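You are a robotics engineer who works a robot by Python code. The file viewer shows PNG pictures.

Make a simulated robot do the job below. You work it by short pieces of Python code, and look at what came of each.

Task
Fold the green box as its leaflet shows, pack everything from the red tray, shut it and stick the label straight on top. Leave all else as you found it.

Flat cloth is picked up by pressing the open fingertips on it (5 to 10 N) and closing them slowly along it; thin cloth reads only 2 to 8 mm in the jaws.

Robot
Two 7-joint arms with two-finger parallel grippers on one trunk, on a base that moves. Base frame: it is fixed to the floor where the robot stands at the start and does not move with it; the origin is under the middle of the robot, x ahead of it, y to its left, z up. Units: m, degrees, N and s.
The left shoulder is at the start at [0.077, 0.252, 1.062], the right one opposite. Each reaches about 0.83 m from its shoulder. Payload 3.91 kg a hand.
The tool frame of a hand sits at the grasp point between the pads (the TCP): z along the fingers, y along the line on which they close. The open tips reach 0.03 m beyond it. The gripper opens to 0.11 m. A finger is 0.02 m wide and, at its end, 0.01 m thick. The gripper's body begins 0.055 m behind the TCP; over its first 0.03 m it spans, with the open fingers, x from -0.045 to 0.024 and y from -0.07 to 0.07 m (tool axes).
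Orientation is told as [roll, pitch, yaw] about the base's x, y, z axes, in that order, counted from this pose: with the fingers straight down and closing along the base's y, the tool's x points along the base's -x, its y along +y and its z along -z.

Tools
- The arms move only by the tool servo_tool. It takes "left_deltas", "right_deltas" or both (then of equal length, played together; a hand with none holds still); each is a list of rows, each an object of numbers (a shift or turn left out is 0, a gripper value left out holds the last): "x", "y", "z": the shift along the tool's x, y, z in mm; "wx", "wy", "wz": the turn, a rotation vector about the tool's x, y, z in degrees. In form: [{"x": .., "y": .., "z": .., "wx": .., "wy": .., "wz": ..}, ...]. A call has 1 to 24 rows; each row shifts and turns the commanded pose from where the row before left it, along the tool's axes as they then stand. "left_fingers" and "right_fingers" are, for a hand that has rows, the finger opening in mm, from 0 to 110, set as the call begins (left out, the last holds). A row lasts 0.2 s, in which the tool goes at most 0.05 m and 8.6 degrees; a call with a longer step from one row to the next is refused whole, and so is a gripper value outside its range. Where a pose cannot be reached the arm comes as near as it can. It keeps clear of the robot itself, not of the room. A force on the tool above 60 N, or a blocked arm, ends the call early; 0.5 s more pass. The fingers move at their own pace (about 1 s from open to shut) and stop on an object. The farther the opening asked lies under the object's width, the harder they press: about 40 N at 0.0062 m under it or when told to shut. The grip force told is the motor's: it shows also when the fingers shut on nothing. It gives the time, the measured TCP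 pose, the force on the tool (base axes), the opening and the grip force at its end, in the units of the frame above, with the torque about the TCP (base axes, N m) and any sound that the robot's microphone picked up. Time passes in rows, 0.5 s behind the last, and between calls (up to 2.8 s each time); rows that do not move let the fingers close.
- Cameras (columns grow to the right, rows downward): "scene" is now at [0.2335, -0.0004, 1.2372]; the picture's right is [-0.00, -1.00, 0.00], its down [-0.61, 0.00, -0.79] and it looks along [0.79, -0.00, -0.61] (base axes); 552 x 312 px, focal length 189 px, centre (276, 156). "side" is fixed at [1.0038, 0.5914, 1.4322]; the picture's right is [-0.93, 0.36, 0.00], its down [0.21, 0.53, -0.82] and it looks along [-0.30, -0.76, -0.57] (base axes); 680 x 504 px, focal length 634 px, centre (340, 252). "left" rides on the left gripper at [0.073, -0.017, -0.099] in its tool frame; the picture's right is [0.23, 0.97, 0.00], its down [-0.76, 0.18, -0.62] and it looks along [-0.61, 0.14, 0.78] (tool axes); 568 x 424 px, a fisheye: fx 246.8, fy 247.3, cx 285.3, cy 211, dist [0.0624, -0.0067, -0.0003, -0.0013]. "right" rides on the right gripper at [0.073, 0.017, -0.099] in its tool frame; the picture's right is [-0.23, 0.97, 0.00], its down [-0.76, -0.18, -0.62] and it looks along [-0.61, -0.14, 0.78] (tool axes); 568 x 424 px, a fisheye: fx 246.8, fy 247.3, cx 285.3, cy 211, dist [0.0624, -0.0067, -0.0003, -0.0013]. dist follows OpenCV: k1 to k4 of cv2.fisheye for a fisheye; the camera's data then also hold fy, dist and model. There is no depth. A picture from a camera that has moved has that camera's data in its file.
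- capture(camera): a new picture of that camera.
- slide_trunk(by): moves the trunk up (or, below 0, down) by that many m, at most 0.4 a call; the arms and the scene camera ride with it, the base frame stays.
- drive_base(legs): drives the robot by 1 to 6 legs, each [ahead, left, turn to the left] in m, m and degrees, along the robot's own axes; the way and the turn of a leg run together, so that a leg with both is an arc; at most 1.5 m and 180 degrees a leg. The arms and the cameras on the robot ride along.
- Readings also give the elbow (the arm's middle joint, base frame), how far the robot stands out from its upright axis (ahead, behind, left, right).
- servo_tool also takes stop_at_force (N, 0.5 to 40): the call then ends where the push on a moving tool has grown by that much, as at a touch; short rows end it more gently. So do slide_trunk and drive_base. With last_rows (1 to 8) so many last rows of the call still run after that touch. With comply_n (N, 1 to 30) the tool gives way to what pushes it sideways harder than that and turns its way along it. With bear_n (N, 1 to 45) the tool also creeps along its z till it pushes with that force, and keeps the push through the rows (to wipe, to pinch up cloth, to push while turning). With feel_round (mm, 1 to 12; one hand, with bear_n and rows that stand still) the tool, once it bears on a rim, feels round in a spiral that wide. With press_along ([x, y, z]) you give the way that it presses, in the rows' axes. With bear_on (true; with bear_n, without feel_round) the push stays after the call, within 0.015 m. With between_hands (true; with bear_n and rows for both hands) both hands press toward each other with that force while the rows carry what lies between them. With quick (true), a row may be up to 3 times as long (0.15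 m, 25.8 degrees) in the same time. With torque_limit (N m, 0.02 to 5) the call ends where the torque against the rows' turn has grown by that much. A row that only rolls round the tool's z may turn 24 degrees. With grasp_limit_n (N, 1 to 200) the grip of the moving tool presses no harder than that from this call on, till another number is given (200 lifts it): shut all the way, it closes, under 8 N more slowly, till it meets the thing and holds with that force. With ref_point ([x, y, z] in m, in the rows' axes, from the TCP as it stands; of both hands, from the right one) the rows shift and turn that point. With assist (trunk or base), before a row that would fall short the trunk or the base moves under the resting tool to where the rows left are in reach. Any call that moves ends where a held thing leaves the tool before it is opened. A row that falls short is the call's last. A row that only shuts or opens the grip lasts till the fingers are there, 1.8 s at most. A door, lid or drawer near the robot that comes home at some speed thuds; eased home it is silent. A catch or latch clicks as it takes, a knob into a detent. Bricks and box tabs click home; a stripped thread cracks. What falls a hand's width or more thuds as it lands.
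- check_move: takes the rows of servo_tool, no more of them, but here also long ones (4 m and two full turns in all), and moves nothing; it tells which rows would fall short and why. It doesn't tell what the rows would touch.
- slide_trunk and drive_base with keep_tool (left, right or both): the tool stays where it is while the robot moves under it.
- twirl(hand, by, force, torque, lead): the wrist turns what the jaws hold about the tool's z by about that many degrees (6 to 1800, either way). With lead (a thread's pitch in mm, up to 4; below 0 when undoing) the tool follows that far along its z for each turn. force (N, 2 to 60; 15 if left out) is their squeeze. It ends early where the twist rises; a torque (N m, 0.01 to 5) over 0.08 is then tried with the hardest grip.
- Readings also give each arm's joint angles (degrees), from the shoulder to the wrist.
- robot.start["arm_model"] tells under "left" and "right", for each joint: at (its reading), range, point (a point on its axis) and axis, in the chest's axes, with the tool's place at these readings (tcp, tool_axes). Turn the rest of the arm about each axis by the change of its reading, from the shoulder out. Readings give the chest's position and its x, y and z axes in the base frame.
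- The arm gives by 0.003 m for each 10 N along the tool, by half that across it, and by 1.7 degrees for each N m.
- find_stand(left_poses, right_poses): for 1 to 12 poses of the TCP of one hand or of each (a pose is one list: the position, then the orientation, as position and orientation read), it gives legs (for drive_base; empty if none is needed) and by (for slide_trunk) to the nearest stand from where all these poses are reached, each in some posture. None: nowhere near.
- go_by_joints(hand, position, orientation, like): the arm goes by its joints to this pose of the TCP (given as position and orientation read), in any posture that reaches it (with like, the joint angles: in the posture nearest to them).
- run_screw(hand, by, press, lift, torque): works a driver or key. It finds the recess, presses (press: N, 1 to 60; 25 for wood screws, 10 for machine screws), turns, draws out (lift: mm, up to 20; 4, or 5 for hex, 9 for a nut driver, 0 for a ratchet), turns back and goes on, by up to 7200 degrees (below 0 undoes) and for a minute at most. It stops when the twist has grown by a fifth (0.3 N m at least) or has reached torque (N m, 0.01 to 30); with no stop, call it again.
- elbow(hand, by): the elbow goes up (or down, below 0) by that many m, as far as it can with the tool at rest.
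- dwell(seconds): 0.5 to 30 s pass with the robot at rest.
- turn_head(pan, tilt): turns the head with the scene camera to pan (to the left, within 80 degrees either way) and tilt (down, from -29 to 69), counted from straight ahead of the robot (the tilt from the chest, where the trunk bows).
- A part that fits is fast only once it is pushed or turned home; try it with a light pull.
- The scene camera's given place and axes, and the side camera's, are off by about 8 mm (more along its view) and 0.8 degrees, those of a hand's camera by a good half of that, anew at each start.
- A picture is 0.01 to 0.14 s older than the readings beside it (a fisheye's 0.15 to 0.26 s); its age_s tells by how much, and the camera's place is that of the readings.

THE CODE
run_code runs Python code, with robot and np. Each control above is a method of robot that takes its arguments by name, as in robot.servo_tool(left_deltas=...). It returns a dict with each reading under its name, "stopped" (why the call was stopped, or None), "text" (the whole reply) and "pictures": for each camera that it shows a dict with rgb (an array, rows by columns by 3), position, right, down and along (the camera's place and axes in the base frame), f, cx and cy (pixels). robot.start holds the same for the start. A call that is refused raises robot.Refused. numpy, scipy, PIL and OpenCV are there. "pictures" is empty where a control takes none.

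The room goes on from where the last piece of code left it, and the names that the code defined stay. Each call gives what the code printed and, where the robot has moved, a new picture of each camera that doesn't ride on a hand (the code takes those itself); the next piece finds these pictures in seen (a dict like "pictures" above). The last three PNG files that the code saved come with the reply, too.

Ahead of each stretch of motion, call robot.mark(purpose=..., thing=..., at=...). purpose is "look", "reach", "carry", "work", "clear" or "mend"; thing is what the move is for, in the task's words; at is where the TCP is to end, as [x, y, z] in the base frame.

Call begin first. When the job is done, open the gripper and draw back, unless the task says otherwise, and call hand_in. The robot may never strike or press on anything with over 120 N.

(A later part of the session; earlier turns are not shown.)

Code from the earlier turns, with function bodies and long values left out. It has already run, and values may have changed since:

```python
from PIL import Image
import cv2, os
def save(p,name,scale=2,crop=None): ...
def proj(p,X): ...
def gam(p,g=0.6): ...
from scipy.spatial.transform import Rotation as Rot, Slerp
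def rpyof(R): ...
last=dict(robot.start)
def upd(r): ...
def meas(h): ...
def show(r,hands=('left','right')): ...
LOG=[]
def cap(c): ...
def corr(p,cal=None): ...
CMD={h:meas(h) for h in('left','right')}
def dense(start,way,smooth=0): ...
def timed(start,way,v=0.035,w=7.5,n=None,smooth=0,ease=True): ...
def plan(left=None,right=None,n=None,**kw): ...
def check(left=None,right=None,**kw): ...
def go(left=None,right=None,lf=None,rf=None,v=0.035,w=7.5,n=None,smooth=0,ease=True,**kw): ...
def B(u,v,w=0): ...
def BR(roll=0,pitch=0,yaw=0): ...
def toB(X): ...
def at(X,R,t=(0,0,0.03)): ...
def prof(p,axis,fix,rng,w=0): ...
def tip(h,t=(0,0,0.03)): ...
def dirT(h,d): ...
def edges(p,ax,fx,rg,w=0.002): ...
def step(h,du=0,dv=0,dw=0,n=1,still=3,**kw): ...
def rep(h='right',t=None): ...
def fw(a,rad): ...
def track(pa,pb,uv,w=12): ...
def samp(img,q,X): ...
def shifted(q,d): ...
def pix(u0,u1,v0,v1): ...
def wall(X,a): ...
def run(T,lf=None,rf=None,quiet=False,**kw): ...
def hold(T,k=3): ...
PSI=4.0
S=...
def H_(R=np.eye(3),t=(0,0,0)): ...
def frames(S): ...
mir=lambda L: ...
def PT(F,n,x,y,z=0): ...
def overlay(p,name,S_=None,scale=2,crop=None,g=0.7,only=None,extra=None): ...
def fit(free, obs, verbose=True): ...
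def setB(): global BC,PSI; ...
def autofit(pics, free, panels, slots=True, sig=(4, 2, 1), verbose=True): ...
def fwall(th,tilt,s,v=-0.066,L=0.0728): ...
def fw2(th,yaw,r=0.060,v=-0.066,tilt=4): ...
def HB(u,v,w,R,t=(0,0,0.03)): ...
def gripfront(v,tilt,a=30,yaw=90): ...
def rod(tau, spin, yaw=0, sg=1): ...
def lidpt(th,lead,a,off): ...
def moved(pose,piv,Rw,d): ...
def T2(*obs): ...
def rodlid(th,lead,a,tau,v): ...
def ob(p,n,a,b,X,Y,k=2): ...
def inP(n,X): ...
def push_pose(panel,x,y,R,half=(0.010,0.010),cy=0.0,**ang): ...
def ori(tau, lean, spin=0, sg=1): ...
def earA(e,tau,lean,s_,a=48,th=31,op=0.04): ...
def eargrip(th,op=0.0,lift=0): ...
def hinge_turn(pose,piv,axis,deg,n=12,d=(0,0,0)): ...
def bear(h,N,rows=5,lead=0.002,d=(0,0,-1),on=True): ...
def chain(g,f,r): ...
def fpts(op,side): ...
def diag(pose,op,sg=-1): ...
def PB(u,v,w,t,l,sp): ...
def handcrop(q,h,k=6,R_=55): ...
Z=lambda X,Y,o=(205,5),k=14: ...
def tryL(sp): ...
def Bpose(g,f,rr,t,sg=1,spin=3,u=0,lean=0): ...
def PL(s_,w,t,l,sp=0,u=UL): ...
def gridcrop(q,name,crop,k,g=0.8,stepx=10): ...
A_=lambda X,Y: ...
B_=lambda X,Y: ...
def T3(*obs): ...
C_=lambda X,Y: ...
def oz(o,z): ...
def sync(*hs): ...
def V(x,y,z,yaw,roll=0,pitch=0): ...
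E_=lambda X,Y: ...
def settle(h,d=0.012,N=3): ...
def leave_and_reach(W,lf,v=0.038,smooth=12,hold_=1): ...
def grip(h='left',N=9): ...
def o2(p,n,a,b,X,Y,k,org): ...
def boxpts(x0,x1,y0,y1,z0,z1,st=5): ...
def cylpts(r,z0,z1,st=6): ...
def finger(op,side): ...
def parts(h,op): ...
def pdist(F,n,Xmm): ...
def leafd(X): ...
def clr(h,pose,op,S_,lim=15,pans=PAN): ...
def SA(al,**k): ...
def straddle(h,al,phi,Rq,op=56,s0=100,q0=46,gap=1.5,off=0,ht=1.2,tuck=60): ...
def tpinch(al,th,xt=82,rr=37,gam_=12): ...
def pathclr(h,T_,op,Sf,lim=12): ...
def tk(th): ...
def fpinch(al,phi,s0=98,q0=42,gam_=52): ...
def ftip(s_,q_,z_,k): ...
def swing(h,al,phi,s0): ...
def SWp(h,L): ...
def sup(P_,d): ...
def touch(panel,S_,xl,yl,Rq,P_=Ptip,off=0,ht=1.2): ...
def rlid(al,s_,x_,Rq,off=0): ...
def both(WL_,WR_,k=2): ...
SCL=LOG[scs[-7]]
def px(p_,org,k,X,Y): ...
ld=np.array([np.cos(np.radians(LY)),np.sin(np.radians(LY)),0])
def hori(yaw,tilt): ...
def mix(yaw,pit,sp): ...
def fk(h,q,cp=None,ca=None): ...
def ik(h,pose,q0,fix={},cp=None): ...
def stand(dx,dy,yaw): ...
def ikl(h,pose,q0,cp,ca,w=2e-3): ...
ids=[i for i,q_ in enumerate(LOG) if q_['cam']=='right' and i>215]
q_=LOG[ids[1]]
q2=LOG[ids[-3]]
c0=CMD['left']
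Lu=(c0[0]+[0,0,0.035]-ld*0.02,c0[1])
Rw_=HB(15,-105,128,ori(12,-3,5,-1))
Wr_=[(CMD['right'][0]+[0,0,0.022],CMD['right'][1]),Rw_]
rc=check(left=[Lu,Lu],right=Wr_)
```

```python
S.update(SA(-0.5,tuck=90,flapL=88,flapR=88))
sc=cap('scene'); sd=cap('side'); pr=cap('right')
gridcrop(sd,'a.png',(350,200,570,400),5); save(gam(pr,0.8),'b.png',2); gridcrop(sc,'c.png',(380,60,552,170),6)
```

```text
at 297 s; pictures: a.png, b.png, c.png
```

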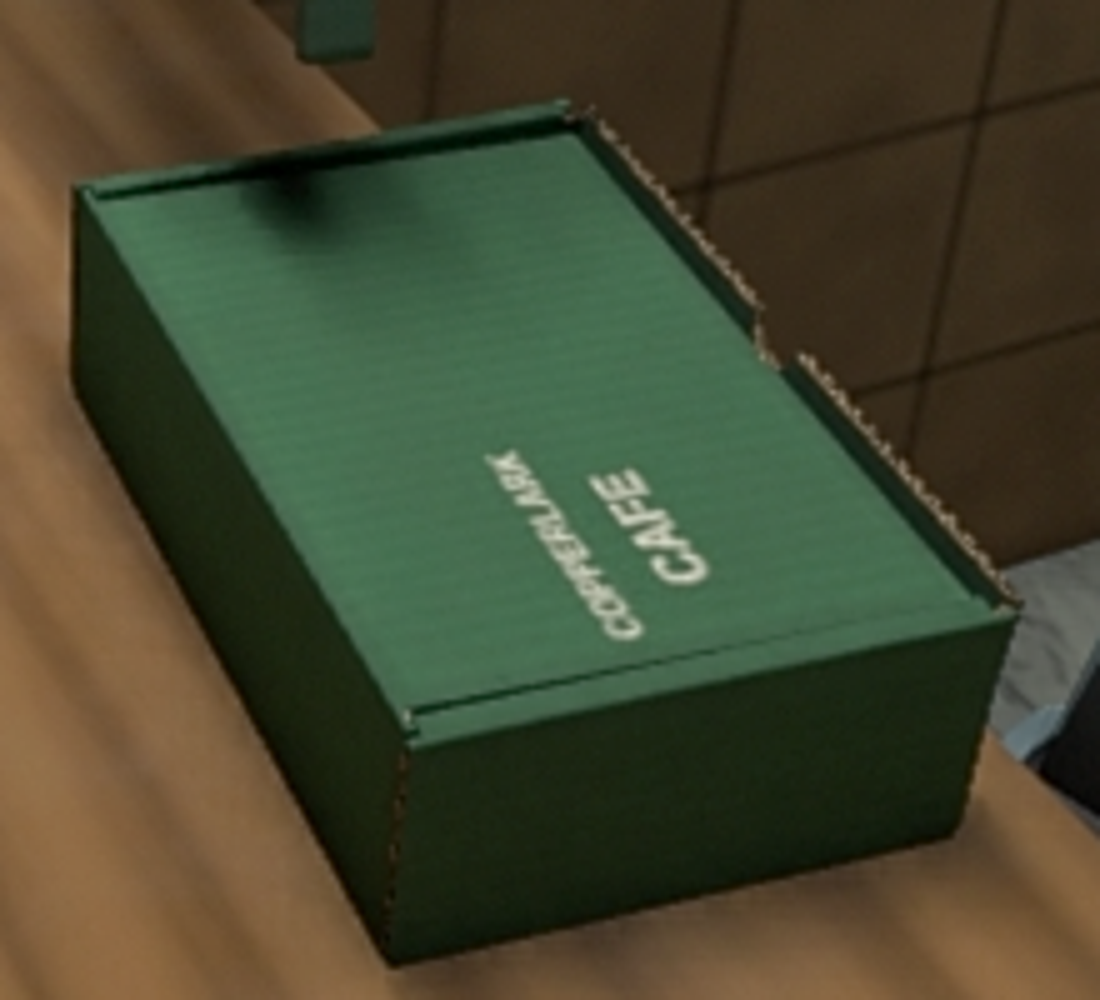

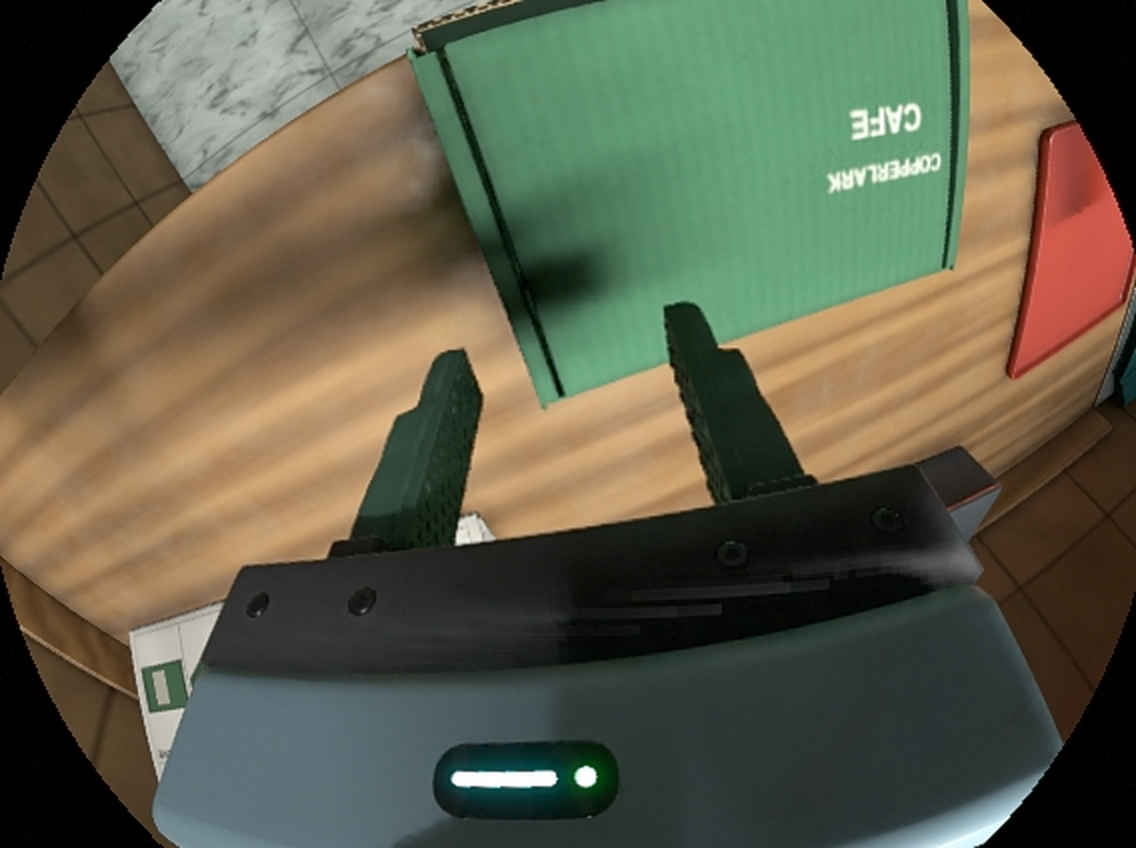

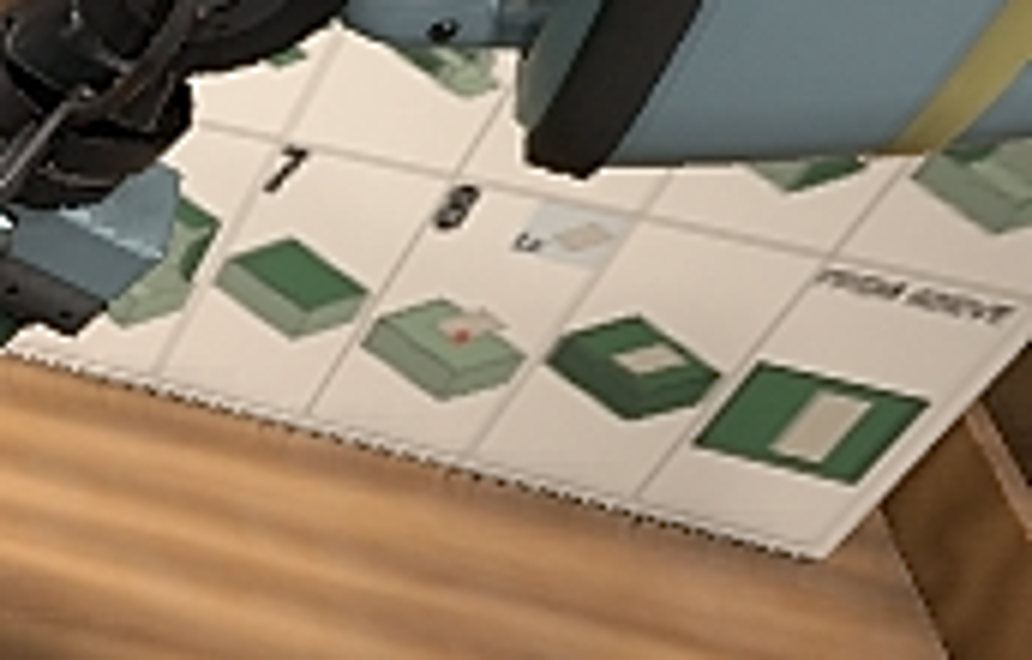

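```python
Xf=np.array([0.84,-0.585,0.905]); best=[]
print(T3((sc,380+810/6,60+422/6),(pr,165/2,686/2)))
Xf=T3((sc,380+810/6,60+422/6),(pr,165/2,686/2))[0]
for i,q_ in enumerate(LOG):
    c=corr(q_); d=Xf-c['position']
    if d@c['along']>0.02:
        uv=proj(c,Xf); H,Wd=q_['rgb'].shape[:2]
        if 15<uv[0]<Wd-15 and 15<uv[1]<H-15:
            a=np.linalg.norm(proj(c,Xf+[0,0.01,0])-uv); b=np.linalg.norm(proj(c,Xf+[0.0047,0,0.0088])-uv)
            u_,v_=uv.astype(int); patch=q_['rgb'][v_-12:v_+12,u_-12:u_+12].astype(int); gr=((patch[...,1]-patch[...,0])>12).mean()
            best.append((round(a*b,1),i,q_['cam'],uv.round(),round(gr,2)))
for b in sorted(best,key=lambda a:-a[0])[:30]: print(b)
```

```text
(array([ 0.8473, -0.593 ,  0.8982]), [0.0026, 0.0026])
(np.float64(23.3), 174, 'right', array([254., 408.]), np.float64(0.89))
(np.float64(15.2), 253, 'right', array([ 77., 397.]), np.float64(0.71))
(np.float64(15.2), 257, 'right', array([ 79., 400.]), np.float64(0.77))
(np.float64(15.2), 271, 'scene', array([514., 131.]), np.float64(0.3))
(np.float64(15.1), 261, 'right', array([ 78., 400.]), np.float64(0.72))
(np.float64(15.1), 265, 'right', array([ 78., 399.]), np.float64(0.72))
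(np.float64(15.0), 249, 'right', array([ 75., 390.]), np.float64(0.67))
(np.float64(14.8), 245, 'right', array([ 70., 383.]), np.float64(0.57))
(np.float64(14.4), 241, 'right', array([ 68., 373.]), np.float64(0.56))
(np.float64(13.7), 115, 'right', array([ 30., 360.]), np.float64(0.25))
(np.float64(13.7), 127, 'right', array([ 37., 383.]), np.float64(0.04))
(np.float64(13.6), 128, 'right', array([ 30., 384.]), np.float64(0.0))
(np.float64(13.6), 129, 'right', array([ 29., 380.]), np.float64(0.0))
(np.float64(13.6), 133, 'right', array([ 31., 382.]), np.float64(0.0))
(np.float64(13.5), 112, 'right', array([ 41., 334.]), np.float64(0.48))
(np.float64(13.5), 124, 'right', array([ 41., 380.]), np.float64(0.19))
(np.float64(13.5), 136, 'right', array([ 31., 381.]), np.float64(0.0))
(np.float64(13.5), 139, 'right', array([ 31., 382.]), np.float64(0.0))
(np.float64(13.5), 140, 'right', array([ 29., 385.]), np.float64(0.0))
(np.float64(13.4), 118, 'right', array([ 42., 379.]), np.float64(0.26))
(np.float64(13.3), 121, 'right', array([ 45., 378.]), np.float64(0.31))
(np.float64(13.3), 143, 'right', array([ 31., 381.]), np.float64(0.0))
(np.float64(13.3), 273, 'right', array([ 82., 344.]), np.float64(0.56))
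(np.float64(13.2), 153, 'right', array([ 33., 380.]), np.float64(0.01))
(np.float64(13.2), 157, 'right', array([ 33., 380.]), np.float64(0.0))
(np.float64(13.1), 161, 'right', array([ 31., 379.]), np.float64(0.0))
(np.float64(13.1), 163, 'right', array([ 31., 379.]), np.float64(0.0))
(np.float64(13.1), 165, 'right', array([ 32., 379.]), np.float64(0.01))
(np.float64(13.1), 167, 'right', array([ 32., 379.]), np.float64(0.0))
(np.float64(13.1), 169, 'right', array([ 32., 379.]), np.float64(0.0))
at 297 s; pictures: none, as the robot has not moved
```

```python
def rectp(q_,c0_,e1,e2,hw=0.06,res=0.0003):
    g=np.arange(-hw,hw,res); A_,B_=np.meshgrid(g,-g); X=c0_+A_.reshape(-1,1)*e1+B_.reshape(-1,1)*e2
    uv=proj(corr(q_),X)-(0 if q_.get('model')=='fisheye' else 0.5)
    return cv2.remap(q_['rgb'],uv[:,0].reshape(A_.shape).astype(np.float32),uv[:,1].reshape(A_.shape).astype(np.float32),cv2.INTER_CUBIC)
e1=np.array([0.03,-1,0]);e1/=np.linalg.norm(e1); e2=np.array([0.467,0.014,0.884])
ims=[rectp(LOG[i],Xf,e1,e2) for i in (271,261,273)]+[rectp(SCL,Xf,e1,e2)]
Image.fromarray(np.vstack([np.hstack(ims[:2]),np.hstack(ims[2:])])).save('a.png')
```

```text
at 297 s; pictures: a.png
```

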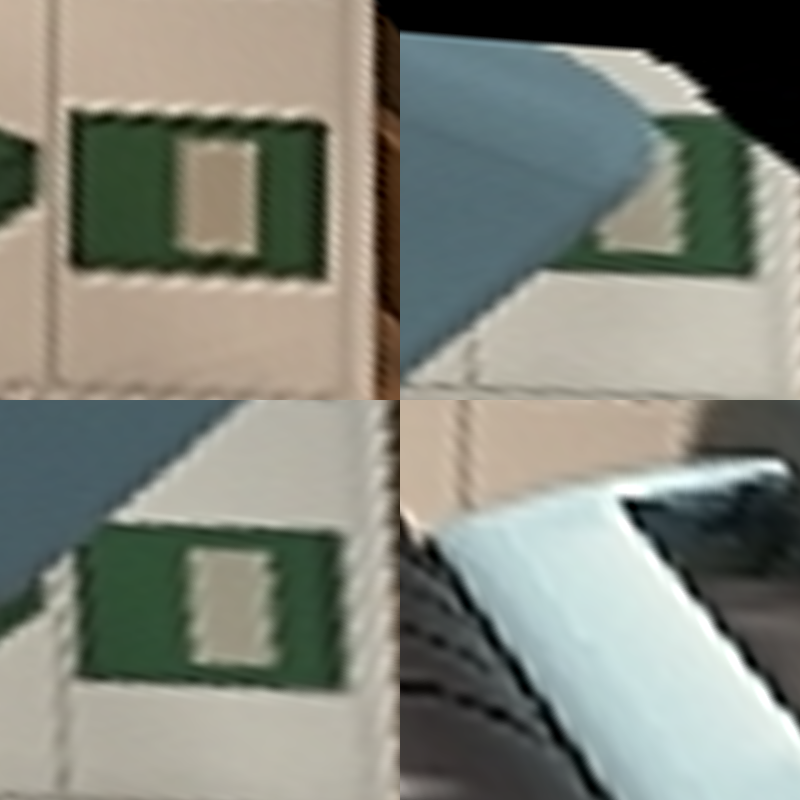

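```python
G=(5,(350,200)); H2=(2,(0,0))
obsS=[o2(sd,'outL',76.5,74,411,748,*G),o2(sd,'outL',-76.5,74,1012,617,*G),o2(sd,'outR',-76.5,74,74,188,*G),o2(sd,'outR',76.5,74,566,101,*G),o2(sd,'base',77,121,392,967,*G),o2(sd,'base',-77,121,952,836,*G),o2(sd,'base',77,-121,72,384,*G)]
obsR=[o2(pr,'outR',76.5,74,409,52,*H2),o2(pr,'outR',-76.5,74,544,407,*H2),o2(pr,'outL',76.5,74,953,267,*H2)]
fit(['x','y','psi'],obsR); SR=dict(S); fit(['x','y','psi'],obsS); SS=dict(S); fit(['x','y','psi'],obsS+obsR+obsR)
setB()
overlay(sc,'a.png',S,8,(250,85,370,185),only=['lid','topL','topR','front']); overlay(pr,'b.png',S,1.6,only=['lid','topL','topR','front'])
for nm,(X_,Y_) in dict(FR=(575,133),FL=(982,597),BL=(415,712),BR=(95,200),logo=(490,457)).items(): print(nm,(toB(oz((sd,350+X_/5,200+Y_/5),0.9235))*1000).round(1))
```

```text
{'x': np.float64(0.6317), 'y': np.float64(0.007), 'psi': np.float64(-3.958)} res [-1.  -1.3  0.9  1.9  1.2  0.8]
{'x': np.float64(0.6313), 'y': np.float64(0.0093), 'psi': np.float64(-4.2021)} res [ 0.5 -1.4 -0.8 -0.9  0.7 -0.5 -0.1  0.6 -0.8  0.8  0.9  0.5 -0.4  1.3]
{'x': np.float64(0.6314), 'y': np.float64(0.0076), 'psi': np.float64(-3.9364)} res [ 0.3 -2.3 -1.5 -2.  -0.1 -0.9 -1.2  0.  -1.  -0.1  0.2 -0.7 -1.2  0.8 -0.4 -1.9  1.4  1.5  1.5  0.4 -0.4 -1.9  1.4  1.5  1.5  0.4]
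FR [ -74.2 -104.6   72.5]
FL [-74.7 113.9  72.5]
BL [ 71.7 111.3  72.5]
BR [  72.5 -112.2   72.5]
logo [15.1 29.5 72.5]
at 297 s; pictures: a.png, b.png
```

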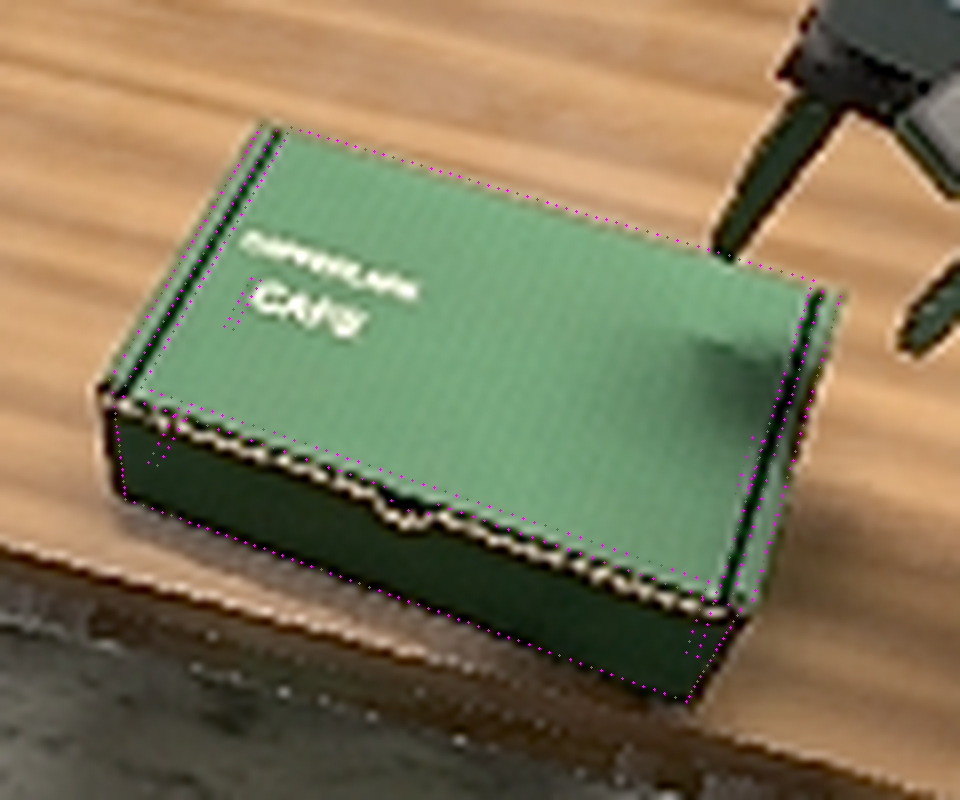

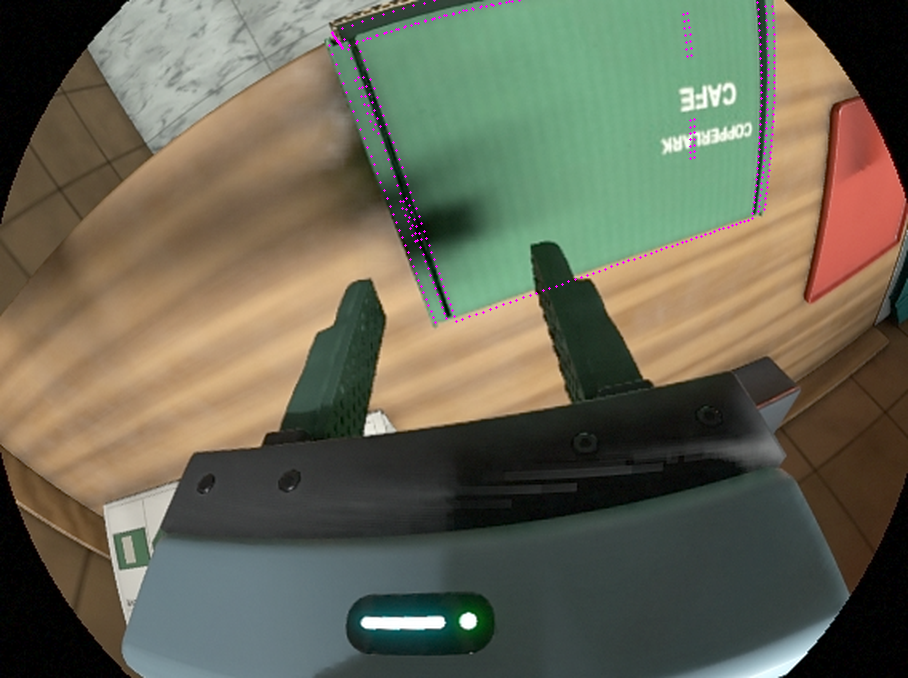

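```python
VL=-18
Rpl=hori(PSI,10)
over=HB(-34,VL,145,Rpl); place=HB(-38,VL,85.5,Rpl)
q0_=np.array(last['left_joint angles']); qf=q0_+[0,0,0,0,180,0,180]; qf[5]=-qf[5]
C=np.array(last['chest axes']); cp=np.array(last['chest position'])
for q2 in (-5,5,15):
    q1,e=ik('left',over,np.array([15,q2,-45,116,-20,-55,94.]),{1:q2}); qp,e2=ik('left',place,q1,{1:q2}); pts=fk('left',qp)[2]
    path=[fk('left',q0_+(q1-q0_)*k) for k in np.linspace(0,1,9)]
    print(q2,q1.round(),qp.round(),round(e,4),round(e2,4),'elbow',(C@(pts[3]-cp)).round(2),pts[3].round(2))
    print('   ',[(toB(a+b@[0,0.04,.115])*1000).round().astype(int).tolist() for a,b,_ in path])
```

```text
-5 [ 28.  -5. -51. 113. -33. -52. 122.] [ 21.  -5. -48. 107. -39. -40. 125.] 0.0 0.0 elbow [ 0.16  0.2  -0.3 ] [0.11 0.14 0.88]
    [[96, 400, 103], [123, 272, 173], [110, 184, 258], [80, 150, 328], [57, 158, 357], [55, 173, 332], [67, 157, 262], [70, 91, 172], [43, -18, 91]]
5 [ 44.   5. -65. 113. -32. -63. 142.] [ 35.   5. -62. 107. -40. -52. 145.] 0.0 0.0 elbow [ 0.22  0.25 -0.26] [0.17 0.22 0.9 ]
    [[96, 400, 103], [129, 266, 198], [112, 171, 299], [75, 131, 377], [52, 136, 409], [58, 148, 382], [77, 129, 304], [80, 69, 199], [43, -18, 91]]
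15 [ 71.  14. -90. 115. -24. -75. 171.] [ 63.  14. -90. 109. -33. -69. 173.] 1.2256 1.0334 elbow [ 0.31  0.31 -0.15] [0.26 0.31 0.98]
    [[96, 400, 103], [137, 243, 241], [106, 125, 368], [55, 71, 455], [33, 66, 486], [52, 65, 451], [81, 43, 359], [82, 9, 229], [39, -9, 90]]
at 297 s; pictures: none, as the robot has not moved
```

```python
for nm,W_ in {'straight':[over],'inward':[at(np.array([0.66,0.30,1.02]),hori(-25,10)),at(np.array([0.62,0.12,1.02]),hori(-35,10)),over],'far':[at(np.array([0.72,0.25,1.04]),hori(-15,0)),at(np.array([0.66,0.1,1.03]),hori(-12,0)),over]}.items():
    T=plan(left=W_,v=0.036,smooth=10)['left']; print(nm,len(T)); check(left=(T+[place])[:24])
```

```text
straight 13
left hand would fall short: row 4, 5, 6, 7, 8, 9, 10, 11, 12, 13, 14 (row 4: the arm would meet the robot's body; short by 0.022 m and 1.0 degrees; another posture of the arm reaches the last pose; with assist the robot looks for a place from which the rows are in reach)
inward 15
left hand would fall short: row 13, 14, 15, 16 (row 13: the arm would meet the robot's body; short by 0.023 m and 5.0 degrees; another posture of the arm reaches the last pose; with assist the robot looks for a place from which the rows are in reach)
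far 13
left hand would fall short: row 9, 10, 11, 12, 13, 14 (row 9: the arm would meet the robot's body; short by 0.009 m and 0.0 degrees; another posture of the arm reaches the last pose; with assist the robot looks for a place from which the rows are in reach)
at 297 s; pictures: scene, side
```

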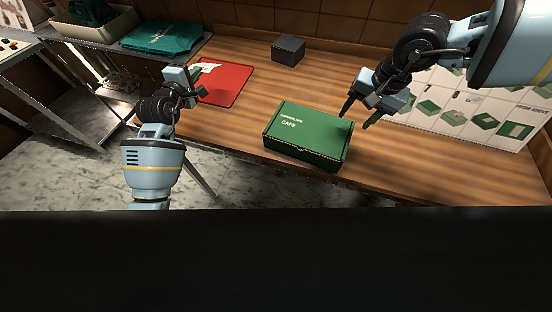

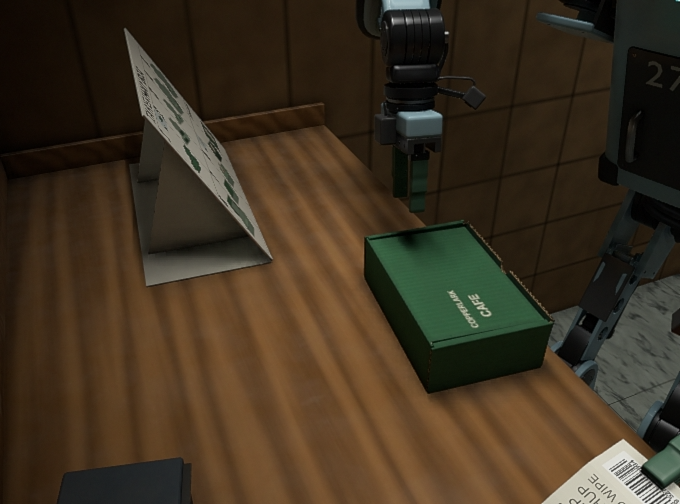

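```python
robot.mark(purpose='carry',thing='label',at=list(np.round(over[0],3)))
try:
    r=upd(robot.go_by_joints(hand='left',position=[float(a) for a in over[0]],orientation=[float(a) for a in rpyof(over[1])],like=[28,-5,-51,113,-33,-52,122]))
    show(r,('left',)); sync('left'); print(tip('left'),np.degrees(Rot.from_matrix(meas('left')[1]@Rpl.T).as_rotvec()).round(1))
except robot.Refused as e: print('refused',e)
sd=cap('side'); pr=cap('right'); pl=cap('left'); sc=cap('scene')
gridcrop(sd,'a.png',(350,150,600,400),4); save(gam(pr,0.8),'b.png',2); save(gam(pl,0.8),'c.png',1.6)
```

```text
refused it found no way there; nothing moved
at 297 s; pictures: scene, side, a.png, b.png, c.png
```

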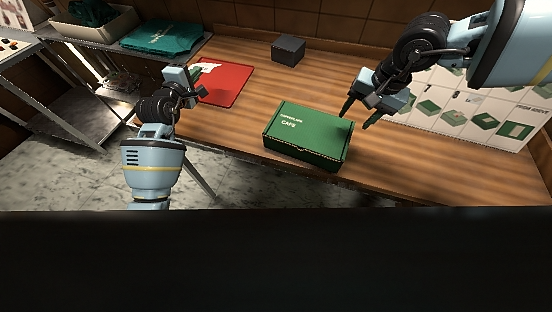

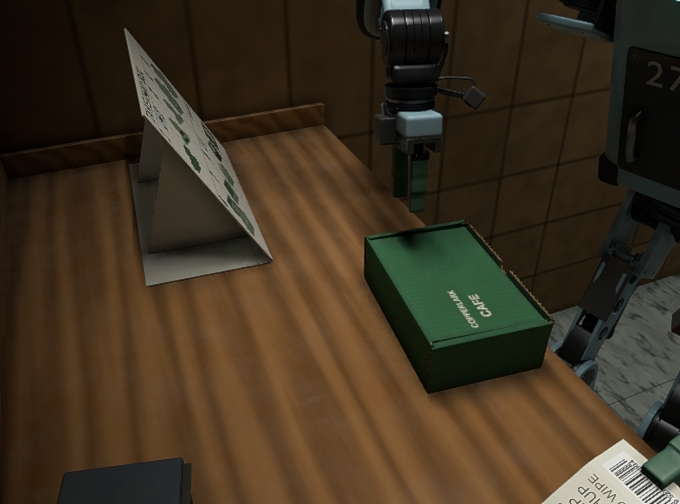

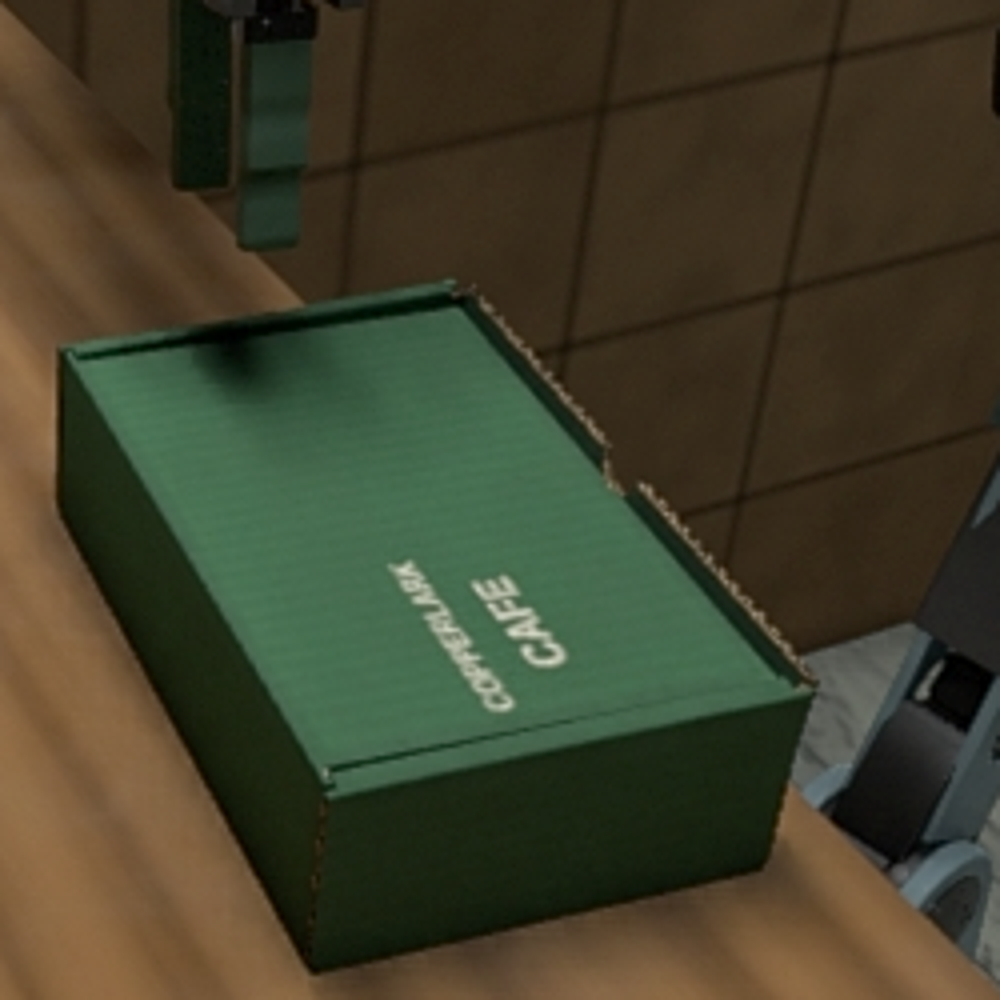

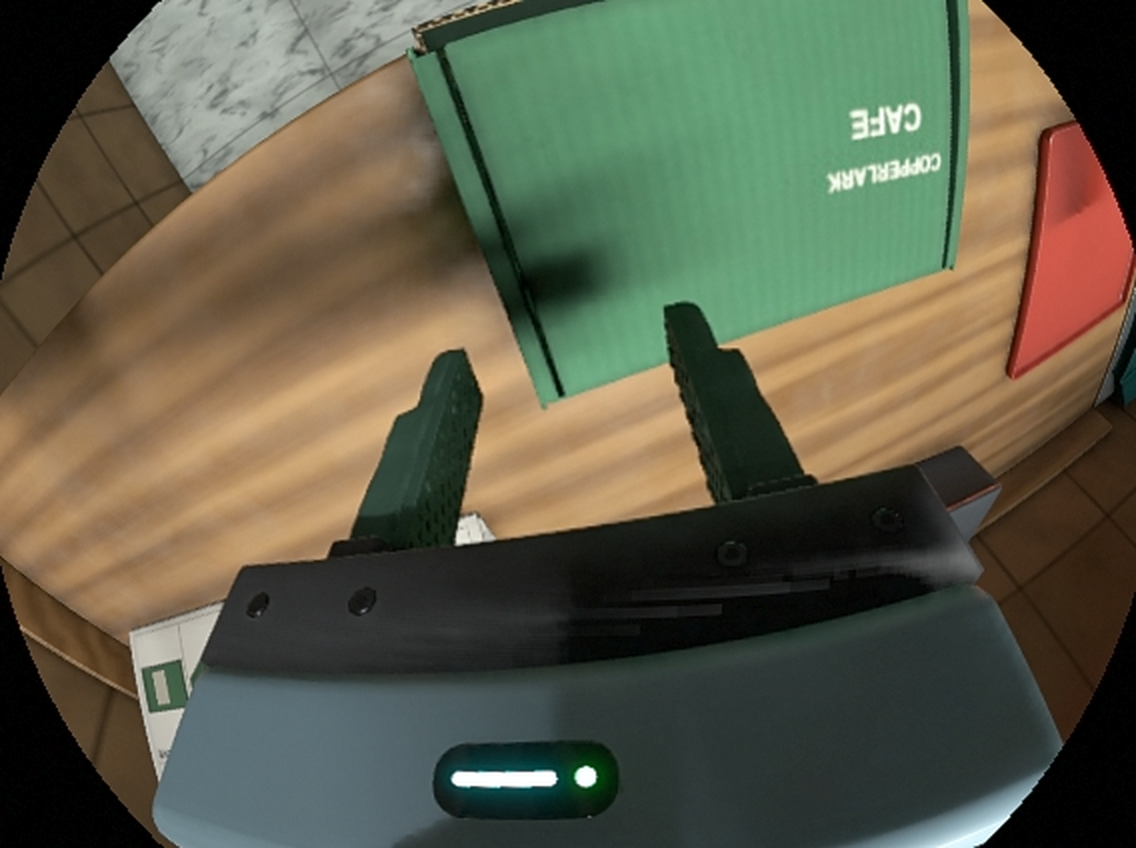

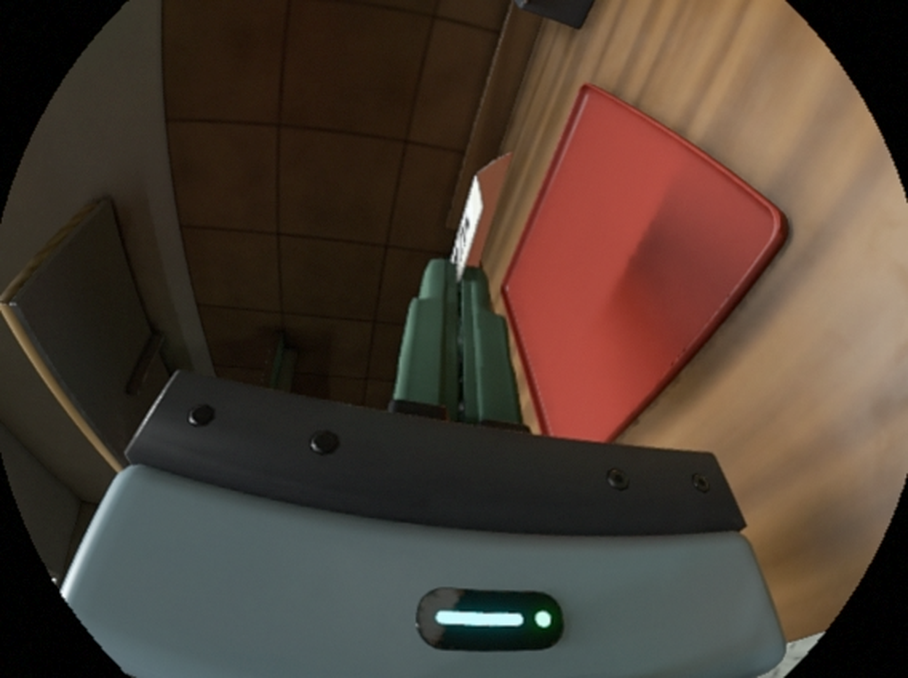

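```python
cands=[]
for v_,u_,yaw,tilt in [(60,-25,PSI,5),(110,-20,PSI,0),(160,-10,PSI,-5),(200,0,PSI,-10),(120,-10,-15,-5),(200,0,-8,0)]:
  for q2 in (0,8):
    tg=HB(u_,v_,160,hori(yaw,tilt))
    q1,e=ik('left',tg,np.array([25,q2,-35,116,-10,-50,94.]),{1:q2})
    path=[fk('left',q0_+(q1-q0_)*k) for k in np.linspace(0,1,13)]
    a0,a1=path[0][0],path[-1][0]; dl=(a1-a0)/np.linalg.norm(a1-a0)
    dev=max(np.linalg.norm((a-a0)-dl*((a-a0)@dl)) for a,_,_ in path)
    print(v_,u_,round(yaw),tilt,q2,q1.round(),round(e,3),'dev',round(dev,3),'pitch',round(max(np.degrees(np.arcsin(b[2,2])) for _,b,_ in path)),'elbow',(C@(path[-1][2][3]-cp)).round(2))
    cands.append((tg,q1))
```

```text
60 -25 -4 5 0 [ 27.  -0. -40. 116. -22. -42. 114.] 0.0 dev 0.107 pitch 30 elbow [ 0.19  0.23 -0.29]
60 -25 -4 5 8 [ 35.   8. -48. 116. -26. -47. 129.] 0.0 dev 0.126 pitch 32 elbow [ 0.23  0.28 -0.26]
110 -20 -4 0 0 [ 24.  -0. -30. 115. -11. -31. 102.] 0.0 dev 0.093 pitch 28 elbow [ 0.18  0.24 -0.29]
110 -20 -4 0 8 [ 29.   8. -37. 115. -21. -33. 121.] 0.0 dev 0.102 pitch 28 elbow [ 0.2   0.28 -0.28]
160 -10 -4 -5 0 [ 24.   0. -21. 110.   8. -21.  85.] 0.0 dev 0.085 pitch 27 elbow [ 0.18  0.24 -0.29]
160 -10 -4 -5 8 [ 28.   8. -28. 110. -10. -21. 111.] 0.0 dev 0.085 pitch 26 elbow [ 0.2   0.28 -0.28]
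200 0 -4 -10 0 [ 26.   0. -15. 104.  38. -14.  57.] 0.0 dev 0.084 pitch 29 elbow [ 0.19  0.24 -0.29]
200 0 -4 -10 8 [ 28.   8. -22. 104.   6. -11.  96.] 0.0 dev 0.075 pitch 26 elbow [ 0.2   0.29 -0.28]
120 -10 -15 -5 0 [ 25.   0. -21. 109.  36. -24.  60.] 0.0 dev 0.09 pitch 29 elbow [ 0.18  0.24 -0.29]
120 -10 -15 -5 8 [ 28.   8. -28. 109.  22. -20.  82.] 0.0 dev 0.092 pitch 28 elbow [ 0.2   0.28 -0.28]
200 0 -8 0 0 [ 28.   0. -12. 109.  31. -32.  65.] 0.0 dev 0.104 pitch 29 elbow [ 0.2   0.25 -0.28]
200 0 -8 0 8 [ 30.   8. -19. 109.  23. -28.  81.] 0.0 dev 0.106 pitch 29 elbow [ 0.21  0.29 -0.27]
at 297 s; pictures: none, as the robot has not moved
```

```python
for i in (1,3,5):
    tg,q1=cands[i]
    robot.mark(purpose='carry',thing='label',at=list(np.round(tg[0],3)))
    try:
        r=upd(robot.go_by_joints(hand='left',position=[float(a) for a in tg[0]],orientation=[float(a) for a in rpyof(tg[1])],like=[float(a) for a in q1]))
        show(r,('left',)); sync('left'); print(i,tip('left')); break
    except robot.Refused as e: print(i,'refused',e)
check(left=[over,place,(place[0]+[-0.04,0,0.006],place[1])])
sd=cap('side'); pr=cap('right'); pl=cap('left'); sc=cap('scene')
gridcrop(sd,'a.png',(350,150,600,400),4); save(gam(pr,0.8),'b.png',2); save(gam(pl,0.8),'c.png',1.6)
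```

```text
1 refused it found no way there; nothing moved
3 refused it found no way there; nothing moved
5 refused it found no way there; nothing moved
left hand would fall short: row 1, 2, 3 (row 1: the arm would meet the robot's body; short by 0.305 m and 10.0 degrees; another posture of the arm reaches the last pose; with assist the robot looks for a place from which the rows are in reach)
at 297 s; pictures: scene, side, a.png, b.png, c.png
```

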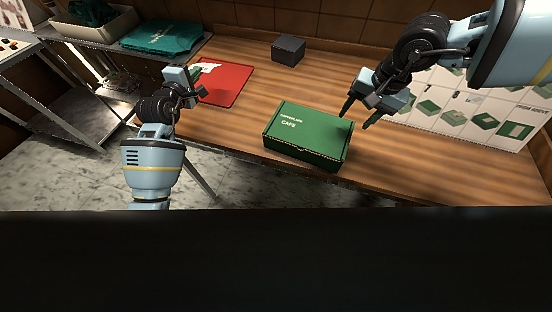

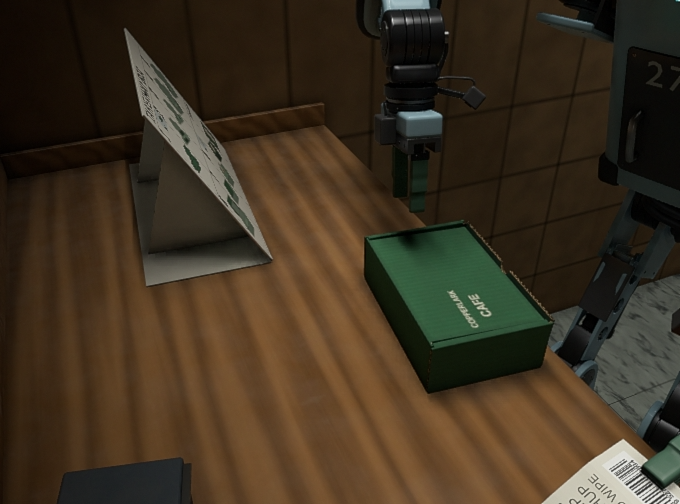

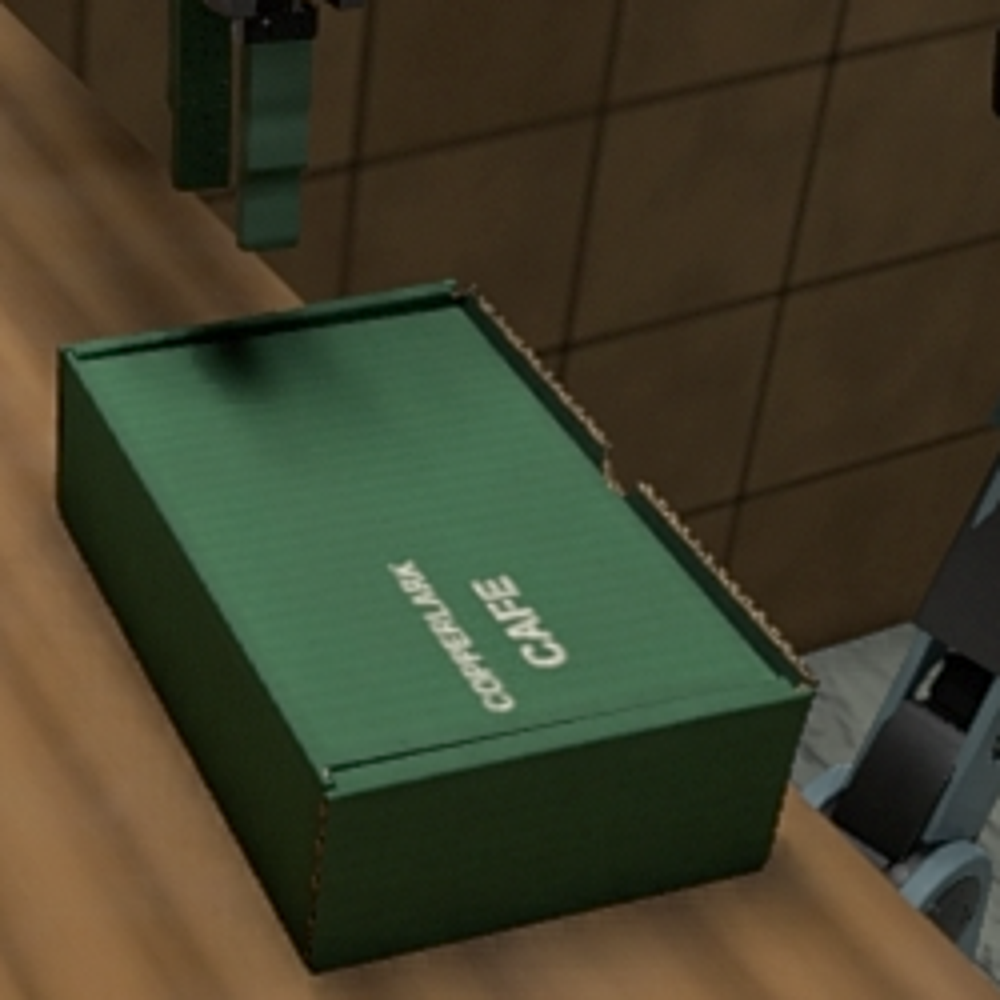

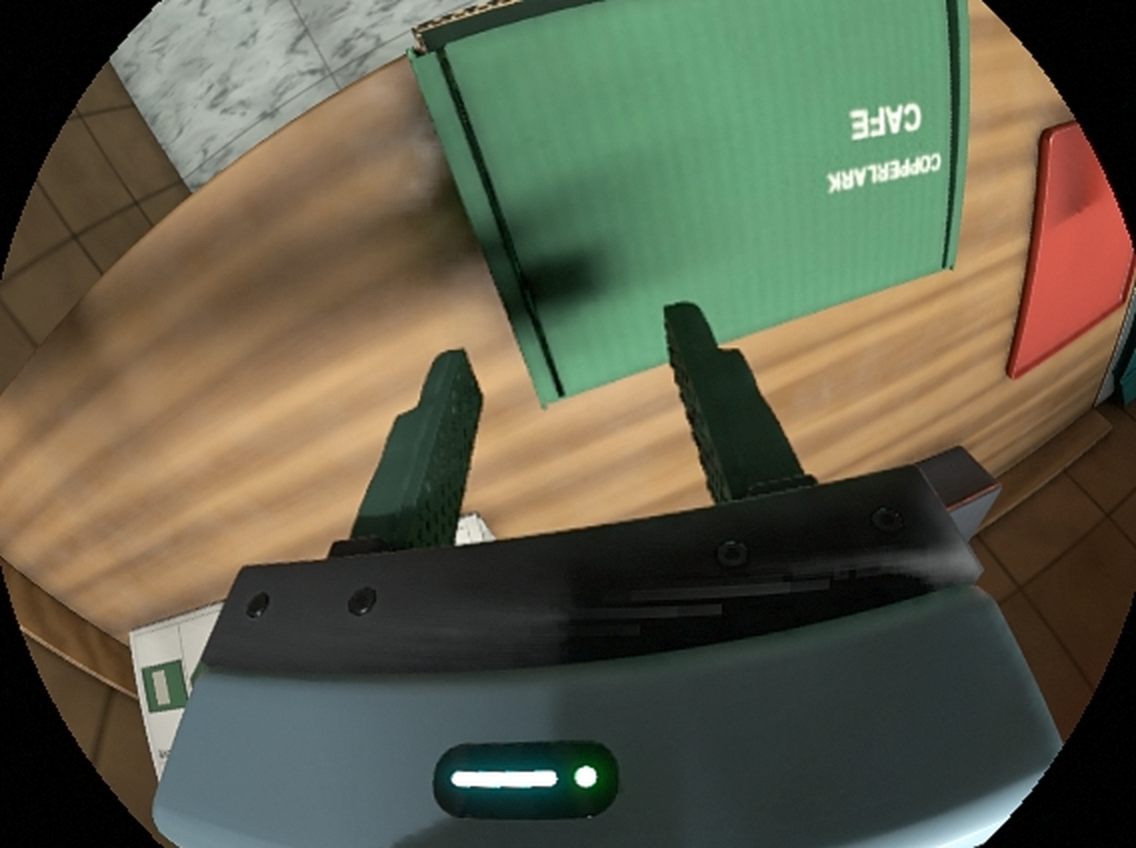

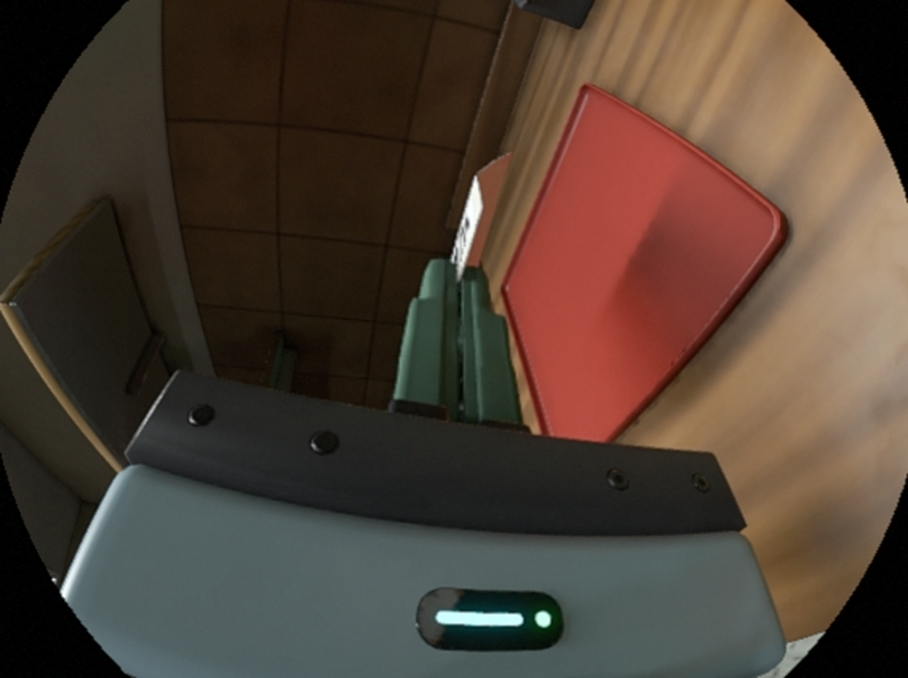

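```python
tg,q1=cands[3]
for k in np.linspace(0,1,7):
    a,b,pts=fk('left',q0_+(q1-q0_)*k); print(round(k,2),a.round(3),'x',b[:,0].round(2),'z',b[:,2].round(2))
a,b,pts=fk('left',q0_); qq=q0_.copy(); qq[5]=0; a,b,pts=fk('left',qq); print('forearm dir',b[:,2].round(2))
for j in (4,6):
    q_=qq.copy(); q_[j]+=10; print(j,np.degrees(Rot.from_matrix(b.T@fk('left',q_)[1]).as_rotvec()).round(1))
```

```text
0.0 [0.648 0.383 1.01 ] x [ 0.15 -0.99  0.  ] z [ 0.98  0.15 -0.14]
0.17 [0.65  0.304 1.055] x [-0.13 -0.57  0.81] z [ 0.99 -0.07  0.11]
0.33 [0.633 0.251 1.094] x [-0.25  0.42  0.87] z [ 0.93 -0.15  0.34]
0.5 [0.615 0.224 1.113] x [0.06 0.99 0.08] z [ 0.88 -0.09  0.47]
0.67 [0.606 0.206 1.103] x [ 0.38  0.5  -0.78] z [0.9  0.01 0.45]
0.83 [0.602 0.176 1.066] x [ 0.25 -0.52 -0.81] z [0.96 0.04 0.27]
1.0 [0.589 0.121 1.011] x [-0.07 -1.   -0.  ] z [ 1.   -0.07 -0.  ]
forearm dir [0.84 0.25 0.48]
4 [  0.  -0. -10.]
6 [ -0.  -0. -10.]
at 297 s; pictures: none, as the robot has not moved
```

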